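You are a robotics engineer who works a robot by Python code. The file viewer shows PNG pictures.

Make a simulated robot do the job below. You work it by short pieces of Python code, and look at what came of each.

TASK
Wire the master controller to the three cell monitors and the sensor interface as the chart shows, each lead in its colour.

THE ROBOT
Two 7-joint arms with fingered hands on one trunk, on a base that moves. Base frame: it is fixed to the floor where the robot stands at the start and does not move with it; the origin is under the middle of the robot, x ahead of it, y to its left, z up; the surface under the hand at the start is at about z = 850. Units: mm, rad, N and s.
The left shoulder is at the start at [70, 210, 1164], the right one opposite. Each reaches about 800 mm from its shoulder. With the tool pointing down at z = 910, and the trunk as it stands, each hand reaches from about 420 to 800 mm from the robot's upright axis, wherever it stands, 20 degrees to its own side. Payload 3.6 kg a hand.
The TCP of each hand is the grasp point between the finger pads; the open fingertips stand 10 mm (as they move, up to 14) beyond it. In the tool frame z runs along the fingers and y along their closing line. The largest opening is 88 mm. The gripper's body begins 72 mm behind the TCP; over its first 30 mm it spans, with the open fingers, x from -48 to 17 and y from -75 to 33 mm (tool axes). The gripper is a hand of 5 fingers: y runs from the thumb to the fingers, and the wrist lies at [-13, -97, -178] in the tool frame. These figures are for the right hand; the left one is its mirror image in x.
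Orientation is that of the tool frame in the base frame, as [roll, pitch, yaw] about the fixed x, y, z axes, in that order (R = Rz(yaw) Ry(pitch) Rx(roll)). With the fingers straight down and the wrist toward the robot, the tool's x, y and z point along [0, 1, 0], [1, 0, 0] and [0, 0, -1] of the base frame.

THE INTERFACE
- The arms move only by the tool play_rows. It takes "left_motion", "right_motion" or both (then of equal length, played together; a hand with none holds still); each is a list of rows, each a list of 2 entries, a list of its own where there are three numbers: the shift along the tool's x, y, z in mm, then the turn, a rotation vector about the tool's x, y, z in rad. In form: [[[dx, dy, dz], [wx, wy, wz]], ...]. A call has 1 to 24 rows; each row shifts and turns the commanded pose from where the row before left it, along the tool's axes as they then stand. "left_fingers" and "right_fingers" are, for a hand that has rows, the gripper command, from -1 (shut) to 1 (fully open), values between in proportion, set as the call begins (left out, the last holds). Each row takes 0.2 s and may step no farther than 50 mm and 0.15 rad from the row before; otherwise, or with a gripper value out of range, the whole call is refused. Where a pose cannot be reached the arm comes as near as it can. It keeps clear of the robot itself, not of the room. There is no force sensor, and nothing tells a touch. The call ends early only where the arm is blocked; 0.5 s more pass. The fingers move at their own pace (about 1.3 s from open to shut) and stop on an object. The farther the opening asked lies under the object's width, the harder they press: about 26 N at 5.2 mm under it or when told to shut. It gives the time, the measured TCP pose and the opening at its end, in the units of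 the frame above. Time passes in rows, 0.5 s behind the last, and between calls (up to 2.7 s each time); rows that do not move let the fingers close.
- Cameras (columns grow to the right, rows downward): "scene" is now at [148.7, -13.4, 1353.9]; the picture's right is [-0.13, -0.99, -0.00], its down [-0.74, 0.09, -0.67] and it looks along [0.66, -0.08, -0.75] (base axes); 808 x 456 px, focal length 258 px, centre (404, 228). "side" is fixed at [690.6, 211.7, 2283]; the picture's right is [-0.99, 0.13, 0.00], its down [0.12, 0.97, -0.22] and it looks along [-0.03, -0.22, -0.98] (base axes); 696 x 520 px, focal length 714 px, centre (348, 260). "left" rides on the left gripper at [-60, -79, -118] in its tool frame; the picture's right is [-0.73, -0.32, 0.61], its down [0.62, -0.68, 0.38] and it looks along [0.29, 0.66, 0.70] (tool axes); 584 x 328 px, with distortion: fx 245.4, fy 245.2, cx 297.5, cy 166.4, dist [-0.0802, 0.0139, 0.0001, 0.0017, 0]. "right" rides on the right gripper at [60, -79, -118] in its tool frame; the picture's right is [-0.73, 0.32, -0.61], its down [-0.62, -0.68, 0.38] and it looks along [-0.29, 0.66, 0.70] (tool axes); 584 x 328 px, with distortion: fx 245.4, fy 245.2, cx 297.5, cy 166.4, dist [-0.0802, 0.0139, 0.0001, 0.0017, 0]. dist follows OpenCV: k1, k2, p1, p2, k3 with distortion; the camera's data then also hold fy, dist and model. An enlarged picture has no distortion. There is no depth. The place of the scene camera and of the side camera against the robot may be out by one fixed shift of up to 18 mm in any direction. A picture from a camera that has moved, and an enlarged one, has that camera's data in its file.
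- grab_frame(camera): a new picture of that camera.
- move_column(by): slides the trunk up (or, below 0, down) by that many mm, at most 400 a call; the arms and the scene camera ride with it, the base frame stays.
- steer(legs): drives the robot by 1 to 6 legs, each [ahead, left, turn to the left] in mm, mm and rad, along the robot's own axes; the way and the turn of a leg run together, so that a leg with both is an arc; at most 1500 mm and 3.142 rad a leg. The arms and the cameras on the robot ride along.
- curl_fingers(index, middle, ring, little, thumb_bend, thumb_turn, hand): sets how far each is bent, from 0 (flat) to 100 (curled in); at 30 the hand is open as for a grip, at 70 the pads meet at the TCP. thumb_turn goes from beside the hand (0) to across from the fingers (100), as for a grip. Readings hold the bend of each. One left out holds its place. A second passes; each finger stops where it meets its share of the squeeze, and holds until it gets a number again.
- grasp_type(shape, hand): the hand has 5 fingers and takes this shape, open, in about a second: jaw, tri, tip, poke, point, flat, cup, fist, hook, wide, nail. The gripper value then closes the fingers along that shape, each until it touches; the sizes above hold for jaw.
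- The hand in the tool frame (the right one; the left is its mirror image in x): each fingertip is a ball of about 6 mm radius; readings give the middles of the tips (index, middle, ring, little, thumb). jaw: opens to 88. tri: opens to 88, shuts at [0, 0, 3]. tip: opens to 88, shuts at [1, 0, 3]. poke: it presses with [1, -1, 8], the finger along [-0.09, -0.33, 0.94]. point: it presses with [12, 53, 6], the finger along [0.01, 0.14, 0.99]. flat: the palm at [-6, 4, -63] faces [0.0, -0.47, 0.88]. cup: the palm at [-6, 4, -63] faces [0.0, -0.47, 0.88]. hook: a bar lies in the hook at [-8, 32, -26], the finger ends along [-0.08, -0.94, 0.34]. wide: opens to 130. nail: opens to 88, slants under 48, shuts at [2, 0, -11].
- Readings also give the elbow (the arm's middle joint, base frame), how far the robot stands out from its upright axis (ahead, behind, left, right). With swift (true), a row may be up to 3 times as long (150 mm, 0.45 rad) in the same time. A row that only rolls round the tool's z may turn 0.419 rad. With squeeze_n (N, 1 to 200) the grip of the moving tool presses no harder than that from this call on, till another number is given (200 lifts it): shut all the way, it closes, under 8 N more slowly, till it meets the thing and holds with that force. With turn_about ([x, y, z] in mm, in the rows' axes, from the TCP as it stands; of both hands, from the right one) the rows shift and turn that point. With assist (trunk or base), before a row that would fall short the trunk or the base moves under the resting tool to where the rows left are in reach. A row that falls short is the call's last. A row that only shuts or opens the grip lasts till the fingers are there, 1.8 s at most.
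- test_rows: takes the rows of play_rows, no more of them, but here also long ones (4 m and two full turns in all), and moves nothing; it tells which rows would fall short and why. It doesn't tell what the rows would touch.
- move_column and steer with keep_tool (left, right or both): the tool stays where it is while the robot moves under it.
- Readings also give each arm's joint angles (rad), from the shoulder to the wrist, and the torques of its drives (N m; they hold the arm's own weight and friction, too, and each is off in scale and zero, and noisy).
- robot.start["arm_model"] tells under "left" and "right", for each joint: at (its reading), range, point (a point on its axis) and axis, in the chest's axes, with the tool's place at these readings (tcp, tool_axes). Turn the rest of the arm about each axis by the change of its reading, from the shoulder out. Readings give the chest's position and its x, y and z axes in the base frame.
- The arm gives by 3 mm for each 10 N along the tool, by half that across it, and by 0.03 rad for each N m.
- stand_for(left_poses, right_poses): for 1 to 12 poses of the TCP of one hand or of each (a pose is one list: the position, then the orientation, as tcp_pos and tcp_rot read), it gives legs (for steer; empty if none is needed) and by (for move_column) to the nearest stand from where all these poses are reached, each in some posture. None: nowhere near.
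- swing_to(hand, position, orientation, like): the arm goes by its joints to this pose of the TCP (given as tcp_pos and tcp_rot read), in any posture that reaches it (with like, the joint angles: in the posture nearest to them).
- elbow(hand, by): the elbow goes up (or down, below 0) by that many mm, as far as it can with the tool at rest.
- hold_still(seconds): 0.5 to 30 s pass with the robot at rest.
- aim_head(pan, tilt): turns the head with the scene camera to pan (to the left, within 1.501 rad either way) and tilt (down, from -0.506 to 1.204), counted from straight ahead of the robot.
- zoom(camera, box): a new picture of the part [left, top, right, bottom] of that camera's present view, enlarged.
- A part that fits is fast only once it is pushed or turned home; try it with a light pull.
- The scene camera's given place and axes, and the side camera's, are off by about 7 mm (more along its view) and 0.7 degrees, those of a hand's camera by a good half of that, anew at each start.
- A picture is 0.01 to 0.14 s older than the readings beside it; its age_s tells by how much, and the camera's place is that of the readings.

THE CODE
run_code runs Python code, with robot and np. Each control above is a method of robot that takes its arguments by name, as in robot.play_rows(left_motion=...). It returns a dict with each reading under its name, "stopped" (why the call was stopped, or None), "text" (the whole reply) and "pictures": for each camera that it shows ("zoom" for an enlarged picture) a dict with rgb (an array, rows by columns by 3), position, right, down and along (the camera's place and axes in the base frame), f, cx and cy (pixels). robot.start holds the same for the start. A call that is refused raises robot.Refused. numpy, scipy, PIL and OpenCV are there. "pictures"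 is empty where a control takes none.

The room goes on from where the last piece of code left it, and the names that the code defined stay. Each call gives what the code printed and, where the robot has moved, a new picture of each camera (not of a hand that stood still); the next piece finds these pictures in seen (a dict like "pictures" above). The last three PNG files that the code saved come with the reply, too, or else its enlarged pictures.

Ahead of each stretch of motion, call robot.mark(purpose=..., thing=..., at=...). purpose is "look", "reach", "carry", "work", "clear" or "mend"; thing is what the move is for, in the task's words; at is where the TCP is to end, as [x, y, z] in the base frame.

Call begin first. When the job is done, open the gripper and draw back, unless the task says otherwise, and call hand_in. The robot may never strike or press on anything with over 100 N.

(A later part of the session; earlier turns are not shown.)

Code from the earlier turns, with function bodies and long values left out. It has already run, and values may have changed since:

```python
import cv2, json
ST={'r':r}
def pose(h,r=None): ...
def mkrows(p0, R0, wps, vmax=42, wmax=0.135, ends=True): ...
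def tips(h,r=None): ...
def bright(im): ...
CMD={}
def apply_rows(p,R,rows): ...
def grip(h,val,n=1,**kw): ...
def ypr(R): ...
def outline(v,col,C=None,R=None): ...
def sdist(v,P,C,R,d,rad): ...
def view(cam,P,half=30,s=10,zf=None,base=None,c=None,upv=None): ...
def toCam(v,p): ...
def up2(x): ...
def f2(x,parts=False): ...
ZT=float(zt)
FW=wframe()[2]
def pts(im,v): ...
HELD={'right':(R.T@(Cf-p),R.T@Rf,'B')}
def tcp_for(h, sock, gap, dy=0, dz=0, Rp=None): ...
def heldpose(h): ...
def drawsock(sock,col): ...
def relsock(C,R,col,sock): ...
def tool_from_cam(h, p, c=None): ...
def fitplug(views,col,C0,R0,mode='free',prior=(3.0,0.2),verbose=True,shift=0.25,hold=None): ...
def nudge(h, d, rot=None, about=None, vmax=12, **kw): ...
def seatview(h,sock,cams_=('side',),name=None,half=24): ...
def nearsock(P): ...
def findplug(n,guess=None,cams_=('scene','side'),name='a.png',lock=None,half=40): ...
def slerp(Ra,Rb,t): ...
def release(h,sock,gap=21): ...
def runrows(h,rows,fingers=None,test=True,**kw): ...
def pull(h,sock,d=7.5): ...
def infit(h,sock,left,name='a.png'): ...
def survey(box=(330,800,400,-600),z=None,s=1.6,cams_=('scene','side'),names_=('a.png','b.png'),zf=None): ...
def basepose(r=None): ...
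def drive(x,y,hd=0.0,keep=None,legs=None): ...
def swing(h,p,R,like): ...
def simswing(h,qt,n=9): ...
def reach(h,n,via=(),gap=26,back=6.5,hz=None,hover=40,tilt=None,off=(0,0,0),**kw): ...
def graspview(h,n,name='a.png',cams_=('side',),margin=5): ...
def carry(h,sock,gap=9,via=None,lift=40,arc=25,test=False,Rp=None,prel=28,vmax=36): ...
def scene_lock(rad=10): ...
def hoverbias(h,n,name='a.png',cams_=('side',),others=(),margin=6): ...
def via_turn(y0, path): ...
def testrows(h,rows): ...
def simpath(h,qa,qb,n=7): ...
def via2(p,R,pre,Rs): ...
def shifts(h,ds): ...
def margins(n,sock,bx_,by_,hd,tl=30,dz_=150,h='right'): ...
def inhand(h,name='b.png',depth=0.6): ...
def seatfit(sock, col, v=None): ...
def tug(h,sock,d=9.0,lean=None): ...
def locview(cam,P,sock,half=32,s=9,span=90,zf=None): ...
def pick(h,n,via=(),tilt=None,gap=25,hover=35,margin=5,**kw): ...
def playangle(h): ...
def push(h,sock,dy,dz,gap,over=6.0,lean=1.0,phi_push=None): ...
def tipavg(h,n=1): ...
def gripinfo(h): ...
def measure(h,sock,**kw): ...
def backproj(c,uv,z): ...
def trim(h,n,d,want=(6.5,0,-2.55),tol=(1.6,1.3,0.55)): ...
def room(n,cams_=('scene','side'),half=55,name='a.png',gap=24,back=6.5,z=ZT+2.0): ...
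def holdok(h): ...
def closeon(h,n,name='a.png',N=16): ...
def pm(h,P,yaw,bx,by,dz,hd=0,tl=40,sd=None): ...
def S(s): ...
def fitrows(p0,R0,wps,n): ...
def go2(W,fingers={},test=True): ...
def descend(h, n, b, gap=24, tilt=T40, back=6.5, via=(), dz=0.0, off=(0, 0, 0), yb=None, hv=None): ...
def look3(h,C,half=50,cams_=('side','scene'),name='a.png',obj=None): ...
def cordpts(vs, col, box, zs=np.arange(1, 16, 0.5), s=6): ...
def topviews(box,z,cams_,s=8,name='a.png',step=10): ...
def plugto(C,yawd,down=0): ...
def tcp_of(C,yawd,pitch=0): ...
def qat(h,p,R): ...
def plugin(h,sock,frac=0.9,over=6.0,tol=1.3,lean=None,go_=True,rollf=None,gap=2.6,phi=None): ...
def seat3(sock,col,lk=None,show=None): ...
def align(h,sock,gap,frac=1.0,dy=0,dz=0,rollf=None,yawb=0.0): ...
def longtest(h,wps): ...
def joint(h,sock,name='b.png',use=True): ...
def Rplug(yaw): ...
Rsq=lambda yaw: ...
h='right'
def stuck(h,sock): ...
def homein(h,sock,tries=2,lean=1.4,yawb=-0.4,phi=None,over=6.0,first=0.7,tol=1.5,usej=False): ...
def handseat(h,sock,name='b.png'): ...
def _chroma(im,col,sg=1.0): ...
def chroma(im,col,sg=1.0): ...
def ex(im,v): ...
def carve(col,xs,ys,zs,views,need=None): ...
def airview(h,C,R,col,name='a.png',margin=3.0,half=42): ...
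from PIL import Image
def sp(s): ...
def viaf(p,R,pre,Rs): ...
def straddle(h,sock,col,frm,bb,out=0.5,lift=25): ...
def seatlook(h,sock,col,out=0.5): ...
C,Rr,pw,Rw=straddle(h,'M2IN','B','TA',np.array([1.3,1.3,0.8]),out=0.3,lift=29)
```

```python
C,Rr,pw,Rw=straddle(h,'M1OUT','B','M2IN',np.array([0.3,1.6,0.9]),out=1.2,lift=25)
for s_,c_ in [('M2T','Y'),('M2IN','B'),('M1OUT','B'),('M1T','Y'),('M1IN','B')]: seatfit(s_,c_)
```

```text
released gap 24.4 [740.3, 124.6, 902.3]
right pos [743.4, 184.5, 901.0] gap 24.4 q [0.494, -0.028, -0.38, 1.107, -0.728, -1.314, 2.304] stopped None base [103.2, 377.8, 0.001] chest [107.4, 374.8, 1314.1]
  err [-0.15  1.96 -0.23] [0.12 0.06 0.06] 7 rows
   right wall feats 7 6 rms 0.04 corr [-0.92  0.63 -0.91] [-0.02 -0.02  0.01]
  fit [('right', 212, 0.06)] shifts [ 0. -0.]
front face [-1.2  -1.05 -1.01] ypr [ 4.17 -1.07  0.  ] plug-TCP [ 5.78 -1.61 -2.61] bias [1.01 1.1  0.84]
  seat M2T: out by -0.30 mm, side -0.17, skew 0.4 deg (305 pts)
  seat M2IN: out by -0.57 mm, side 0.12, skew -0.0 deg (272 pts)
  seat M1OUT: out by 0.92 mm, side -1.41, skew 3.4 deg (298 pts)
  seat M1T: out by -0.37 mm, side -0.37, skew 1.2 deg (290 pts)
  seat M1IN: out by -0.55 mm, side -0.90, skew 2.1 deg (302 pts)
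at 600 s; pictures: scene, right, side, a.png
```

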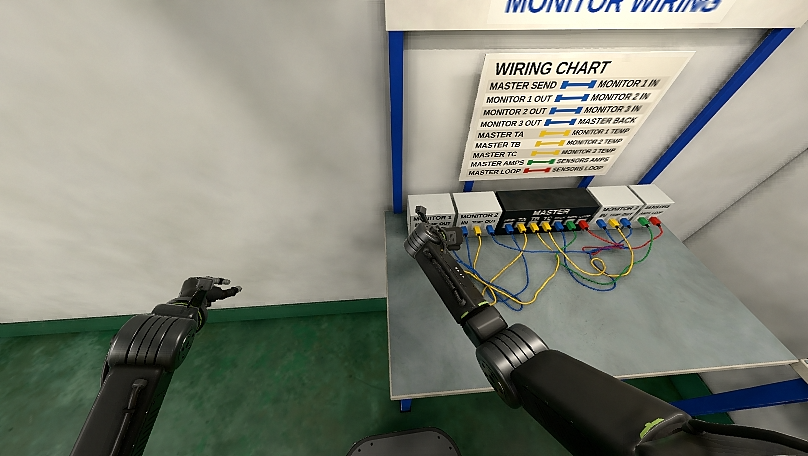

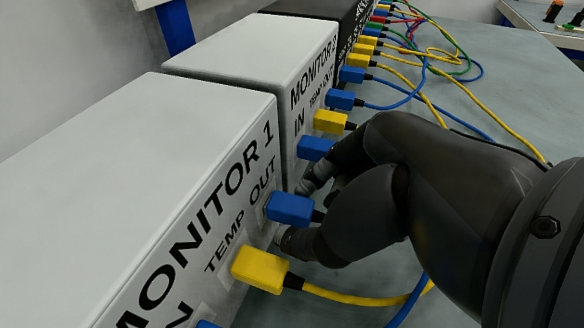

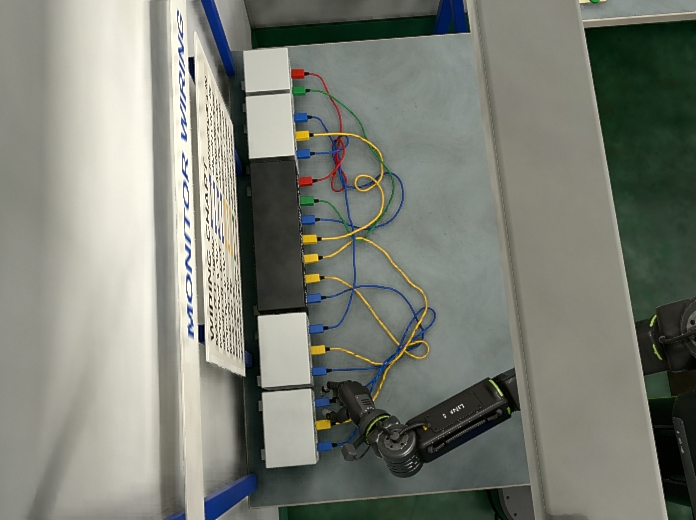

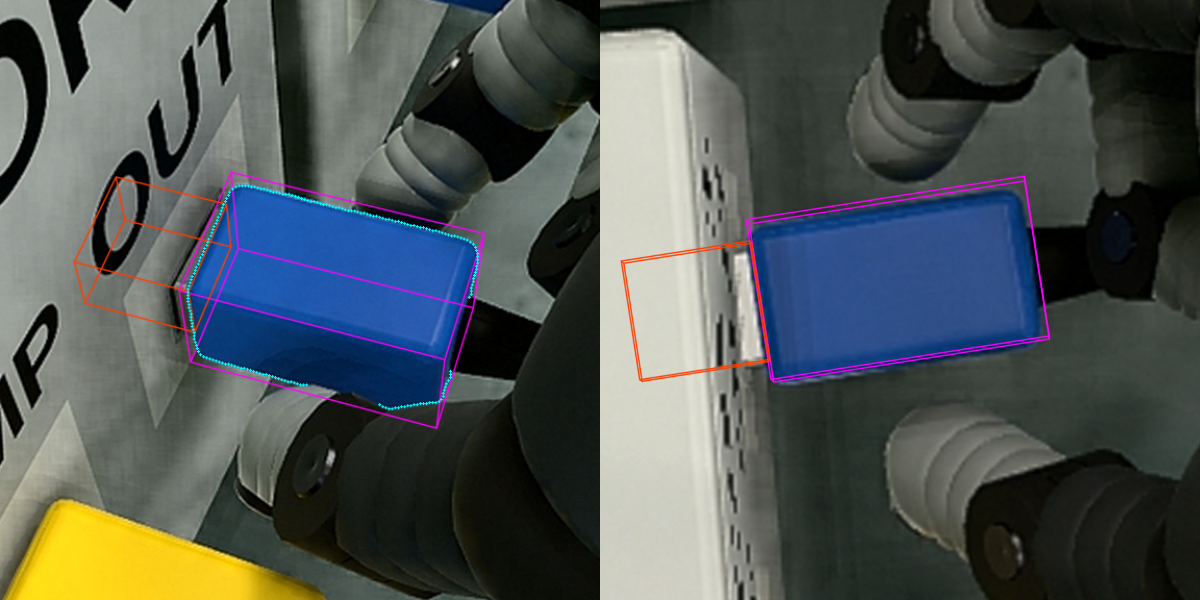

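```python
r=grip(h,-1,n=2,squeeze_n=20)
HELD[h]=(Rw.T@(C-pw),Rw.T@Rr,'B'); gripinfo(h)
robot.mark(purpose='work',thing='blue plug in MONITOR 1 OUT',at=(pose(h)[0]+FW*1.4).tolist())
shifts(h,[[0.6,1.1,0.5],[2.8,1.1,0.1],[2.6,0.9,0],[1.8,0.6,0]])
seatfit('M1OUT','B'); handseat(h,'M1OUT')
```

```text
gap 13.6 tips [1.0, 10.6, 2.3] [-0.9, -11.1, 2.3] pos [742.4, 182.8, 901.3] None
  tips in plug axes: index [-3.86 -8.66  1.53] thumb [-4.36 13.08  0.38] play -2.1 gap 13.6
right pos [747.1, 183.8, 902.6] gap 13.5 q [0.529, -0.021, -0.415, 1.058, -0.7, -1.321, 2.335] stopped None base [103.1, 377.8, 0.001] chest [103.9, 374.8, 1314.5]
  give [-4.31 -2.28  0.77] torques [17.14, -2.59, -0.89, 6.14, -0.54, 2.39, 0.27] tips [0.6, 12.4, 2.5] [-1.0, -10.1, 0.8]
  seat M1OUT: out by -0.46 mm, side -0.98, skew 2.9 deg (231 pts)
   right wall feats 6 5 rms 0.05 corr [-0.66  0.15  0.25] [-0.03 -0.11 -0.07]
  fit [('right', 185, 0.06)] shifts [0. 0.]
  front face vs socket [-0.   -0.75 -0.64] ypr [ 2.55  0.73 -1.21]
at 603 s; pictures: scene, right, side, b.png
```

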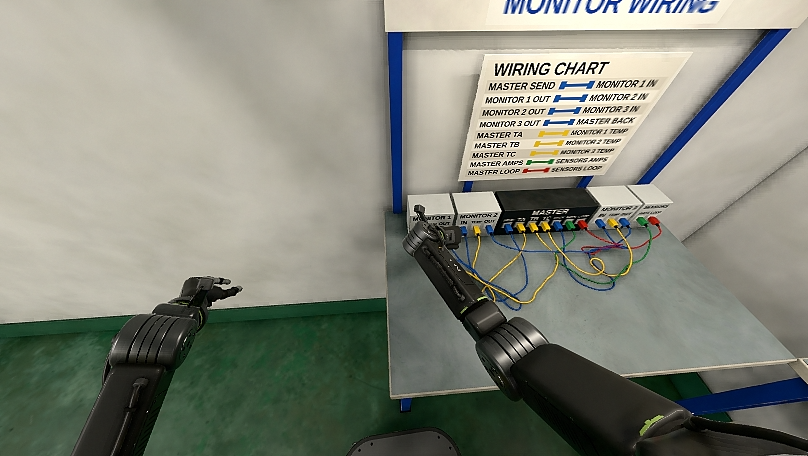

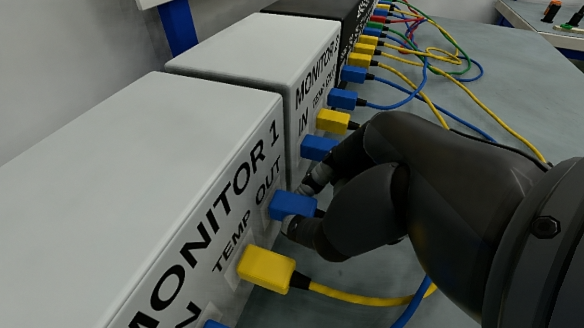

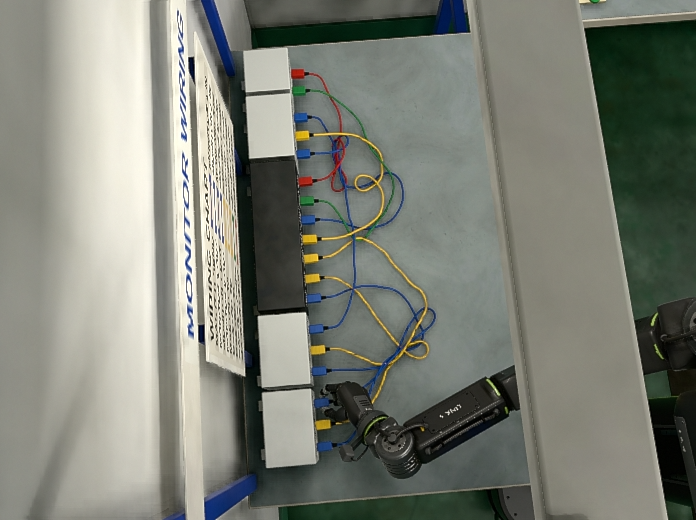

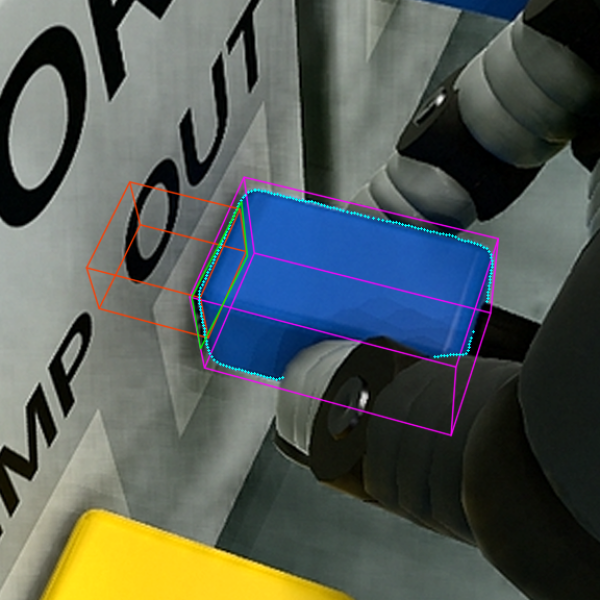

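```python
robot.mark(purpose='work',thing='blue plug in MONITOR 1 OUT',at=pose(h)[0].tolist())
shifts(h,[[0.3,1.4,0],[0,0,0],[-3.6,-1.0,0],[-3.5,-1.0,0],[-2.4,-0.6,0]])
seatfit('M1OUT','B'); handseat(h,'M1OUT')
for s_,c_ in [('M2IN','B'),('M1T','Y'),('M1IN','B')]: seatfit(s_,c_)
```

```text
right pos [744.1, 186.0, 901.6] gap 13.7 q [0.503, -0.014, -0.417, 1.103, -0.705, -1.328, 2.328] stopped None base [103.4, 377.8, 0.001] chest [109.4, 374.3, 1315.3]
  give [ 1.79  0.98 -0.23] torques [11.1, -1.41, -0.7, 4.73, -0.29, 0.11, 0.03] tips [0.6, 12.4, 2.5] [1.7, -10.2, 1.1]
  seat M1OUT: out by -0.75 mm, side -0.04, skew -0.0 deg (231 pts)
   right wall feats 8 7 rms 0.06 corr [-0.43  0.56 -0.54] [-0.05 -0.18 -0.11]
  fit [('right', 180, 0.05)] shifts [ 0. -0.]
  front face vs socket [ 0.15 -0.17 -0.33] ypr [0.21 1.52 0.44]
  seat M2IN: out by -0.57 mm, side 0.11, skew -0.1 deg (271 pts)
  seat M1T: out by -0.37 mm, side -0.40, skew 1.5 deg (303 pts)
  seat M1IN: out by -0.53 mm, side -0.90, skew 2.2 deg (303 pts)
at 604 s; pictures: scene, side, b.png
```

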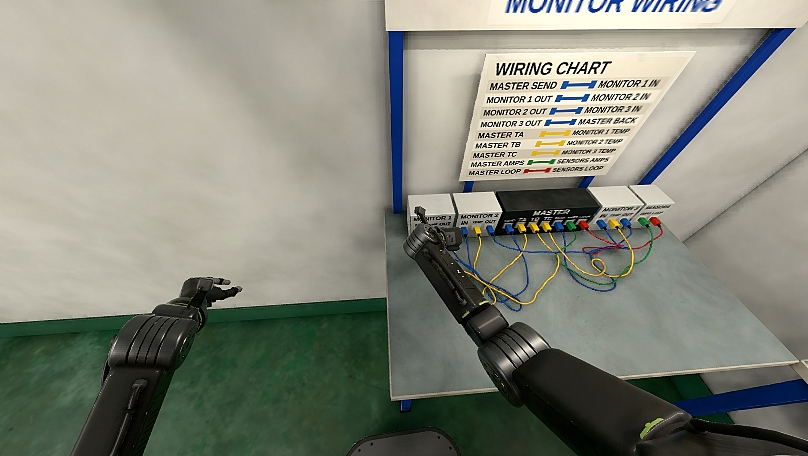

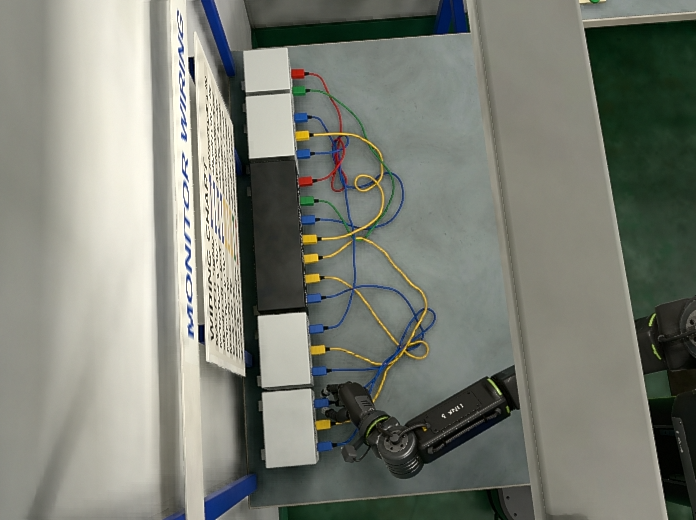

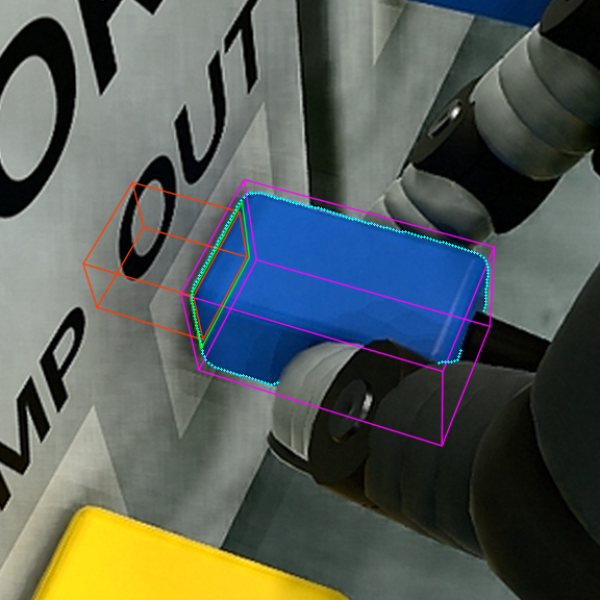

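```python
via=release(h,'M1OUT',gap=21)
p,R=CMD[h]
end=np.array([560,20,1010.])
wps=[(p-FW*5+[0,0,22],R),(p-FW*22+[0,-8,50],R)]
print(longtest(h,wps+[(end,R)]))
robot.mark(purpose='clear',thing='plug in MONITOR 1 OUT',at=end.tolist())
rows=mkrows(p,R,wps+[(end,R)],vmax=32)
acc=p.copy(); k=0
for i in range(len(rows)):
    acc,_=apply_rows(p,R,rows[:i+1])
    if acc[2]>p[2]+42: k=i+1; break
print(len(rows),k)
t=robot.test_rows(right_motion=rows[:24]); print(t['text'][:200])
assert 'every row is in reach' in t['text']
r=runrows(h,rows[:k])
rest=rows[k:]
r=robot.play_rows(right_motion=rest,left_motion=[[[0,0,0],[0,0,0]]]*len(rest),right_fingers=1.0,left_fingers=1.0); ST['r']=r; CMD[h]=pose(h)
print(r['right_tcp_pos'],r['right_finger_gap'],r['left_tcp_pos'],r['left_finger_gap'],r['stopped'])
ALL=[('M1IN','B'),('M1T','Y'),('M1OUT','B'),('M2IN','B'),('M2T','Y'),('M2OUT','B'),('SEND','B'),('TA','Y'),('TB','Y'),('TC','Y'),('BACK','B'),('AMPS','G'),('LOOP','R'),('M3IN','B'),('M3T','Y'),('M3OUT','B'),('SA','G'),('SL','R')]
for s_,c_ in ALL: seatfit(s_,c_)
```

```text
released gap 20.2 [744.1, 186.7, 901.6]
['every row is in reach', 'right fingertips at the last pose, as now bent (base frame): [[563.0, 4.0, 1008.0], [523.0, 23.0, 1043.0], [509.0, 26.0, 1039.0], [498.0, 26.0, 1035.0], [563.0, 34.0, 1010.0]]']
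11 2
every row is in reach
right fingertips at the last pose, as now bent (base frame): [[563.0, 4.0, 1008.0], [523.0, 23.0, 1043.0], [509.0, 26.0, 1039.0], [498.0, 26.0, 1035.0], [563.0, 34.0, 1010.0]]
right pos [728.2, 182.2, 944.1] gap 19.8 q [0.417, -0.047, -0.312, 1.354, -0.759, -1.408, 2.14] stopped None base [103.2, 377.8, 0.001] chest [106.8, 375.6, 1314.7]
[559.9, 19.2, 1009.2] 83.2 [574.8, 702.1, 1001.0] 78.0 None
  seat M1IN: out by -0.53 mm, side -0.92, skew 2.1 deg (303 pts)
  seat M1T: out by -0.34 mm, side -0.45, skew 1.4 deg (306 pts)
  seat M1OUT: out by -0.66 mm, side -0.08, skew 0.1 deg (293 pts)
  seat M2IN: out by -0.54 mm, side 0.18, skew -0.1 deg (299 pts)
  seat M2T: out by -0.29 mm, side -0.14, skew 0.2 deg (308 pts)
  seat M2OUT: out by -0.28 mm, side -0.49, skew 1.2 deg (308 pts)
  seat SEND: out by -0.21 mm, side -0.34, skew 1.8 deg (313 pts)
  seat TA: out by -0.46 mm, side 0.02, skew 0.8 deg (310 pts)
  seat TB: out by -0.30 mm, side -0.19, skew 1.8 deg (317 pts)
  seat TC: out by -0.19 mm, side 1.14, skew -1.0 deg (324 pts)
  seat BACK: out by -0.24 mm, side 0.96, skew -0.7 deg (321 pts)
  seat AMPS: out by 0.02 mm, side 1.45, skew -1.7 deg (325 pts)
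  seat LOOP: out by -0.04 mm, side 0.18, skew 2.1 deg (322 pts)
  seat M3IN: out by -0.23 mm, side 1.23, skew 0.3 deg (320 pts)
  seat M3T: out by -0.11 mm, side 1.06, skew 0.3 deg (317 pts)
  seat M3OUT: out by -0.18 mm, side 1.48, skew 0.0 deg (324 pts)
  seat SA: out by 0.03 mm, side 1.73, skew -0.4 deg (322 pts)
  seat SL: out by 0.24 mm, side 2.77, skew -3.1 deg (327 pts)
at 625 s; pictures: scene, right, left, side, 3081_zoom.png, 3083_zoom.png, 3085_zoom.png
```

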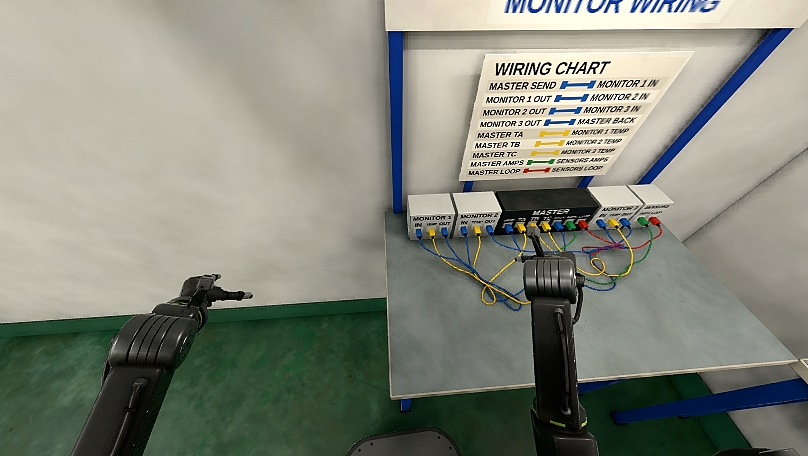

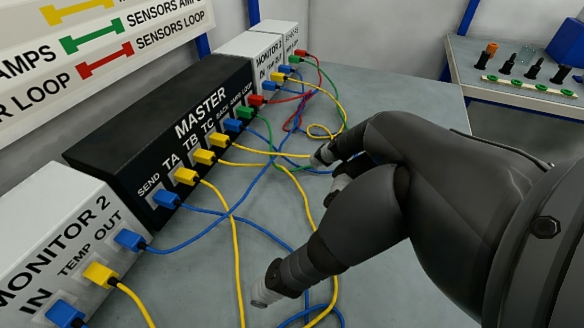

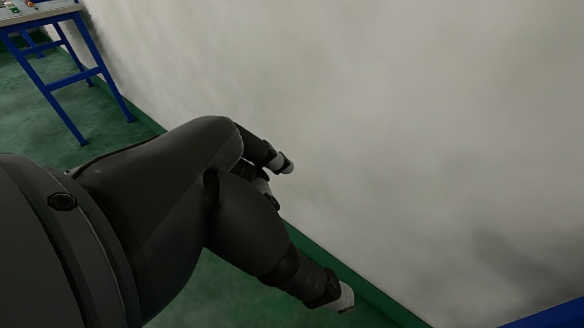

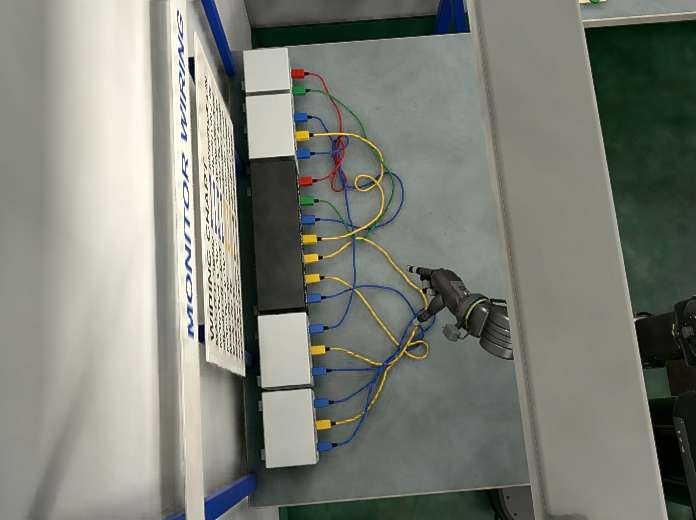

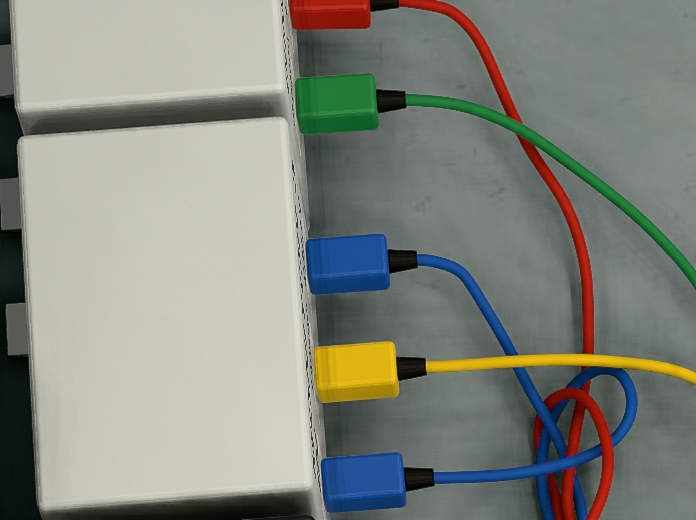

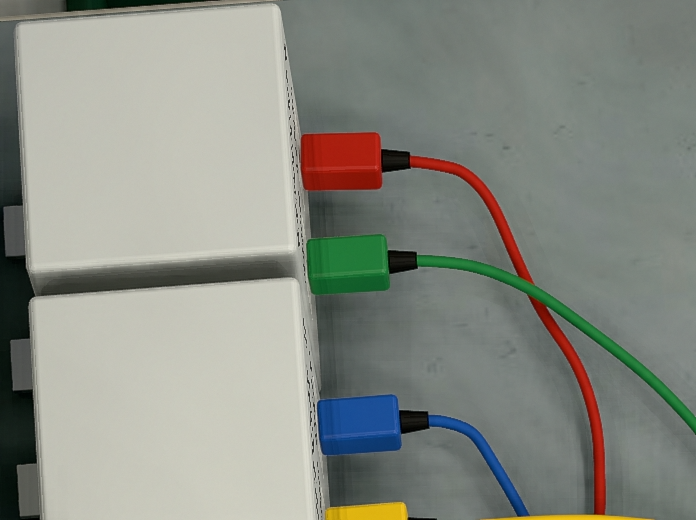

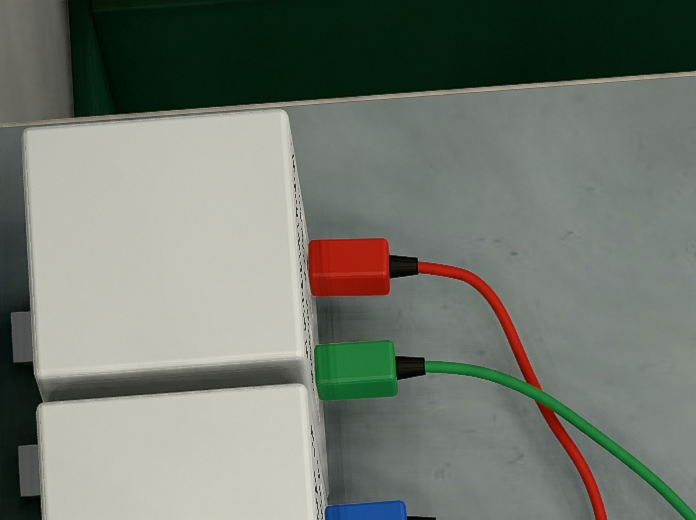

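```python
print(r['text'][:600])
Pm=np.array([662,-300,ZT+25])
vs=[view('side',Pm,75,450/75),view('scene',Pm,75,450/75)]
Image.fromarray(np.hstack([bright(v['rgb']) for v in vs])).save('a.png')
vs=[view('right',Pm,80,450/80,zf=6),view('side',np.array([655,-275,ZT+25]),40,450/40)]
Image.fromarray(np.hstack([bright(v['rgb']) for v in vs])).save('b.png')
z=robot.zoom(camera='scene',box=[400,50,720,240])
Image.fromarray(z['pictures']['zoom']['rgb']).save('c.png')
```

```text
clock: 608.7
left_tcp_pos: [574.8, 702.1, 1001.0]
left_tcp_rot: [3.139, 0.699, 2.548]
left_finger_gap: 78.0
left_shape: tip
left_bend: [33.0, 93.0, 95.0, 96.0, 35.0, 98.0]
left_fingertips: [[0.3, 46.0, 3.1], [7.4, -2.9, -39.7], [21.3, -6.5, -45.9], [30.0, -7.5, -52.6], [-0.3, -50.0, 1.4]]
left_joint angles: [-0.241, 0.531, 0.101, 2.203, 0.127, -1.115, 1.491]
left_joint torques: [4.49, 5.56, 3.08, 4.25, -0.41, 0.52, 0.13]
left_elbow: [137.9, 740.3, 1051.8]
right_tcp_pos: [559.9, 19.2, 1009.2]
right_tcp_rot: [-3.141, -0.7, -0.015]
right_finger_gap: 83.2
right_shape: tip
right_bend: [30.0, 93.0,
at 632 s; pictures: a.png, b.png, c.png
```

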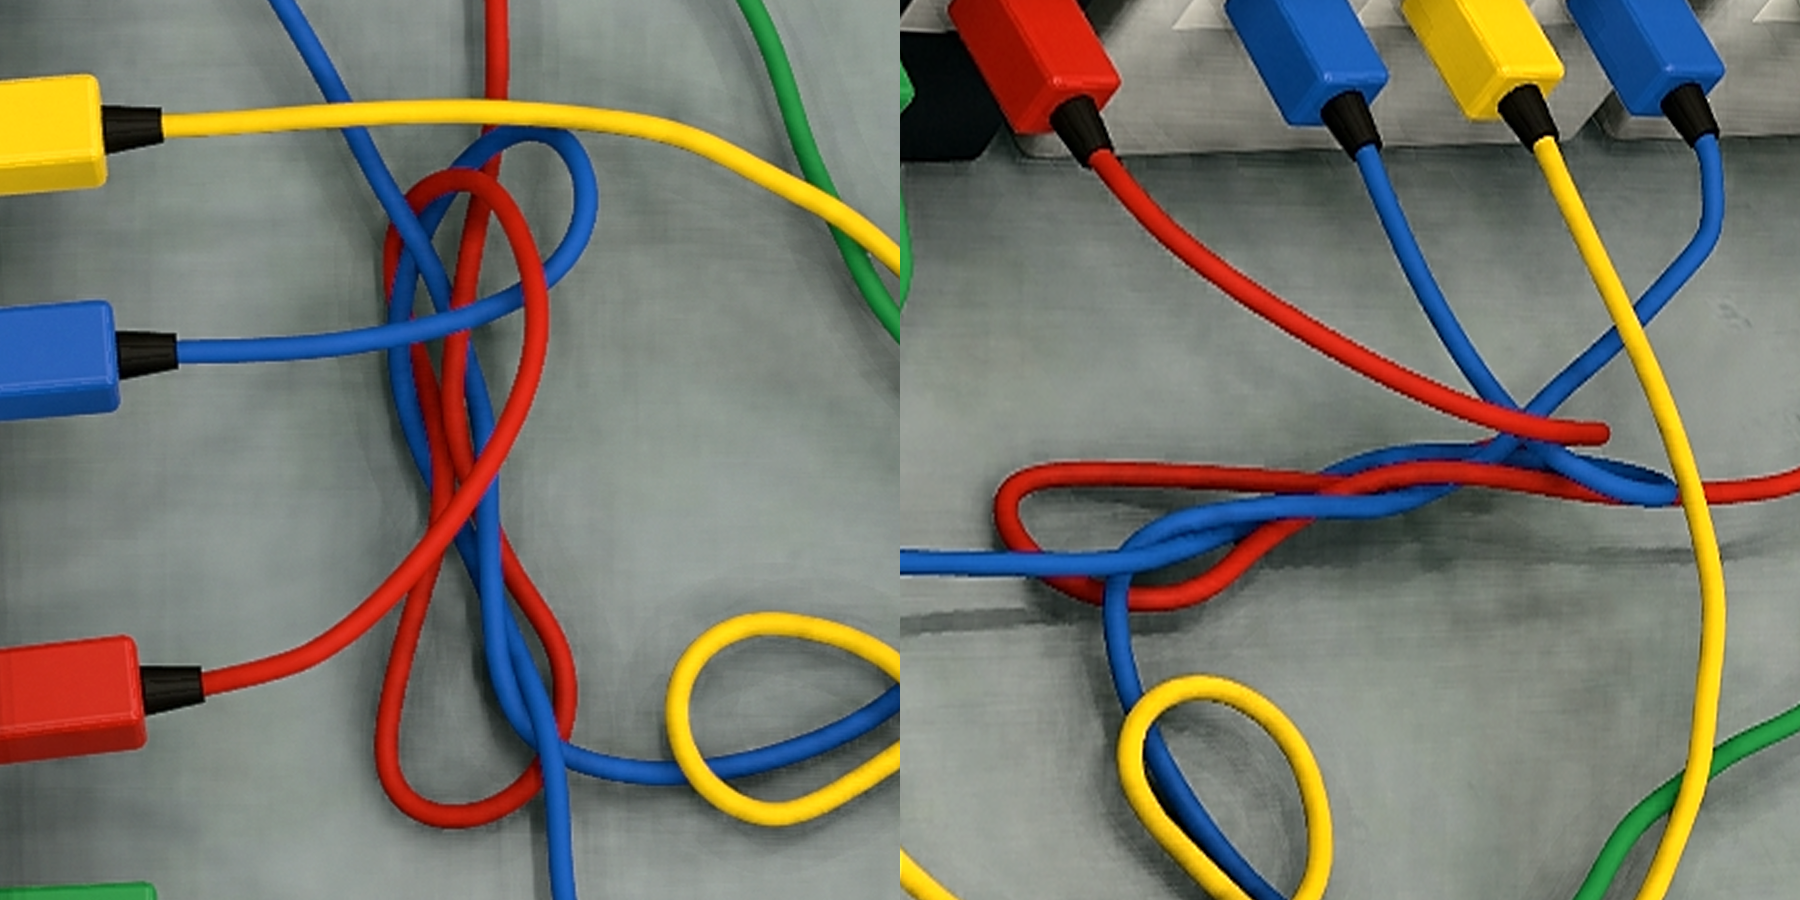

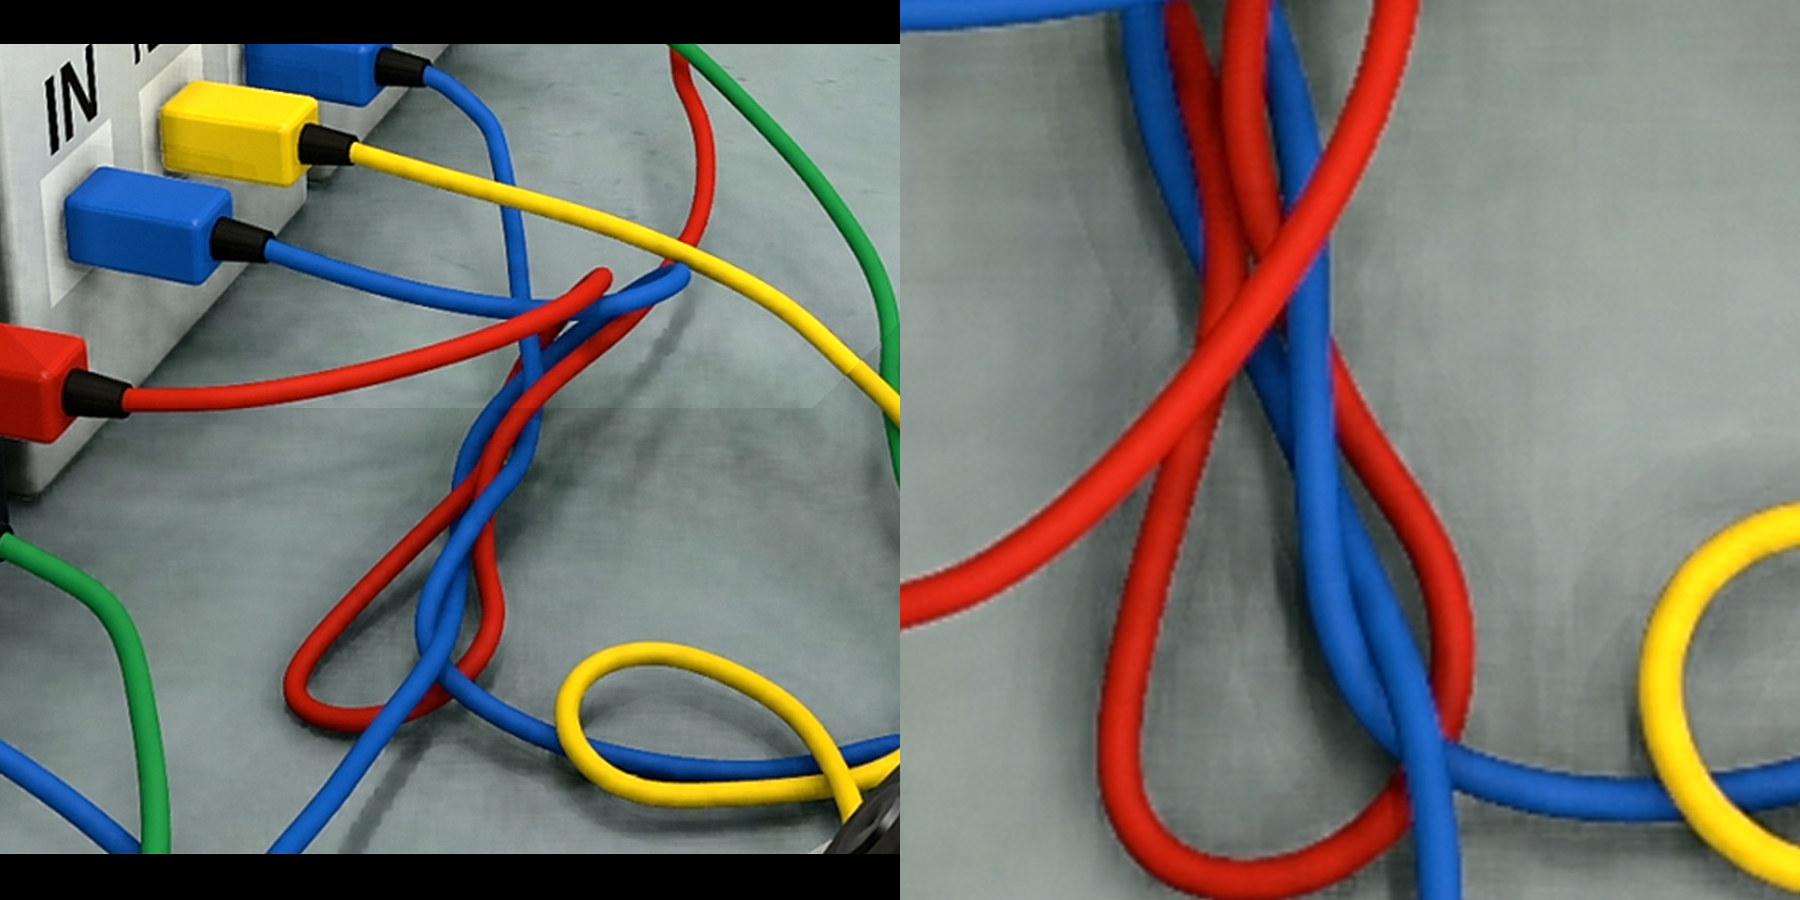

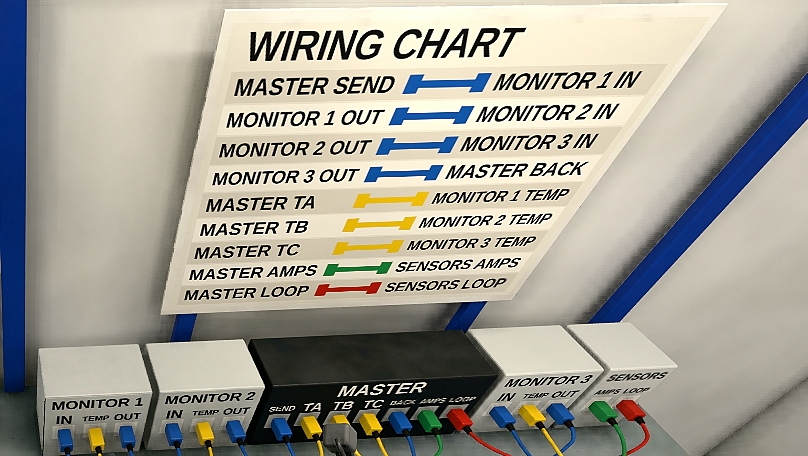

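```python
import io,contextlib
def allfit():
    with contextlib.redirect_stdout(io.StringIO()):
        return np.array([seatfit(s_,c_) for s_,c_ in ALL])
z0=robot.zoom(camera='side',box=[280,50,470,470])['pictures']['zoom']['rgb'].astype(float)
A=allfit()
z1=robot.zoom(camera='side',box=[280,50,470,470])['pictures']['zoom']['rgb'].astype(float)
B=allfit()
print(np.round(-A[:,0],2)); print(np.round(-B[:,0],2))
dd=np.abs(cv2.GaussianBlur(z1-z0,(0,0),1.2)).max(2); print(dd.max(), (dd>20).sum())
Image.fromarray(np.hstack([z1.astype(np.uint8),np.repeat(np.clip(dd*6,0,255).astype(np.uint8)[...,None],3,2)])).save('a.png')
lk=scene_lock()
for s_,c_ in ALL[10:]: seat3(s_,c_,lk)
```

```text
[-0.52 -0.34 -0.67 -0.54 -0.29 -0.28 -0.2  -0.46 -0.3  -0.19 -0.25  0.02 -0.04 -0.22 -0.11 -0.17  0.03  0.23]
[-0.52 -0.34 -0.66 -0.54 -0.29 -0.27 -0.21 -0.46 -0.3  -0.19 -0.25  0.03 -0.04 -0.23 -0.11 -0.17  0.02  0.23]
7.732219577075441 0
  scene feats 32 rms 0.06 corr [-0.   -0.36 -0.15] [-0.03  0.   -0.01]
BACK front face vs socket [ 0.1   0.47 -0.02] ypr [-0.58 -0.73  1.29]
AMPS front face vs socket [-0.17  0.63 -0.02] ypr [-1.64 -1.21  4.3 ]
LOOP front face vs socket [-0.15  0.48  0.31] ypr [1.9  0.42 0.59]
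M3IN front face vs socket [0.06 0.99 0.12] ypr [ 0.4  -0.57 -1.19]
M3T front face vs socket [-0.16  1.    0.56] ypr [0.04 0.67 1.41]
M3OUT front face vs socket [-0.04  1.26  0.38] ypr [ 0.17 -0.6   1.57]
SA front face vs socket [-0.26  1.6   0.76] ypr [-0.16 -0.55  1.63]
SL front face vs socket [-0.51  1.88  0.64] ypr [-2.71 -0.8   6.34]
at 683 s; pictures: a.png
```

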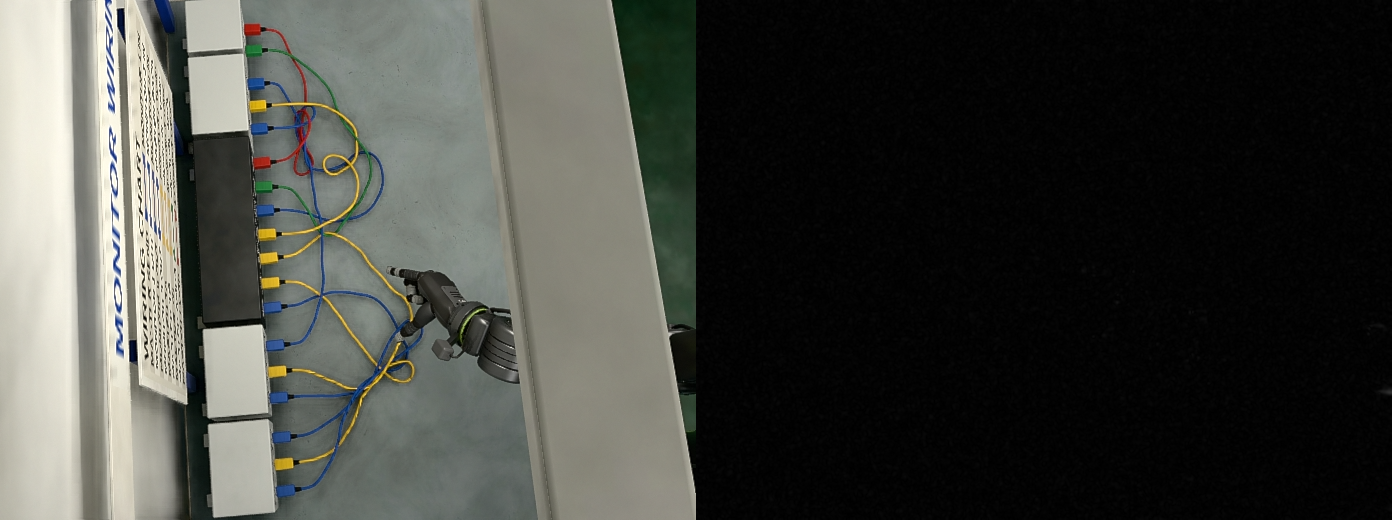

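Request:
hand_in()

```text
Handed in.
```

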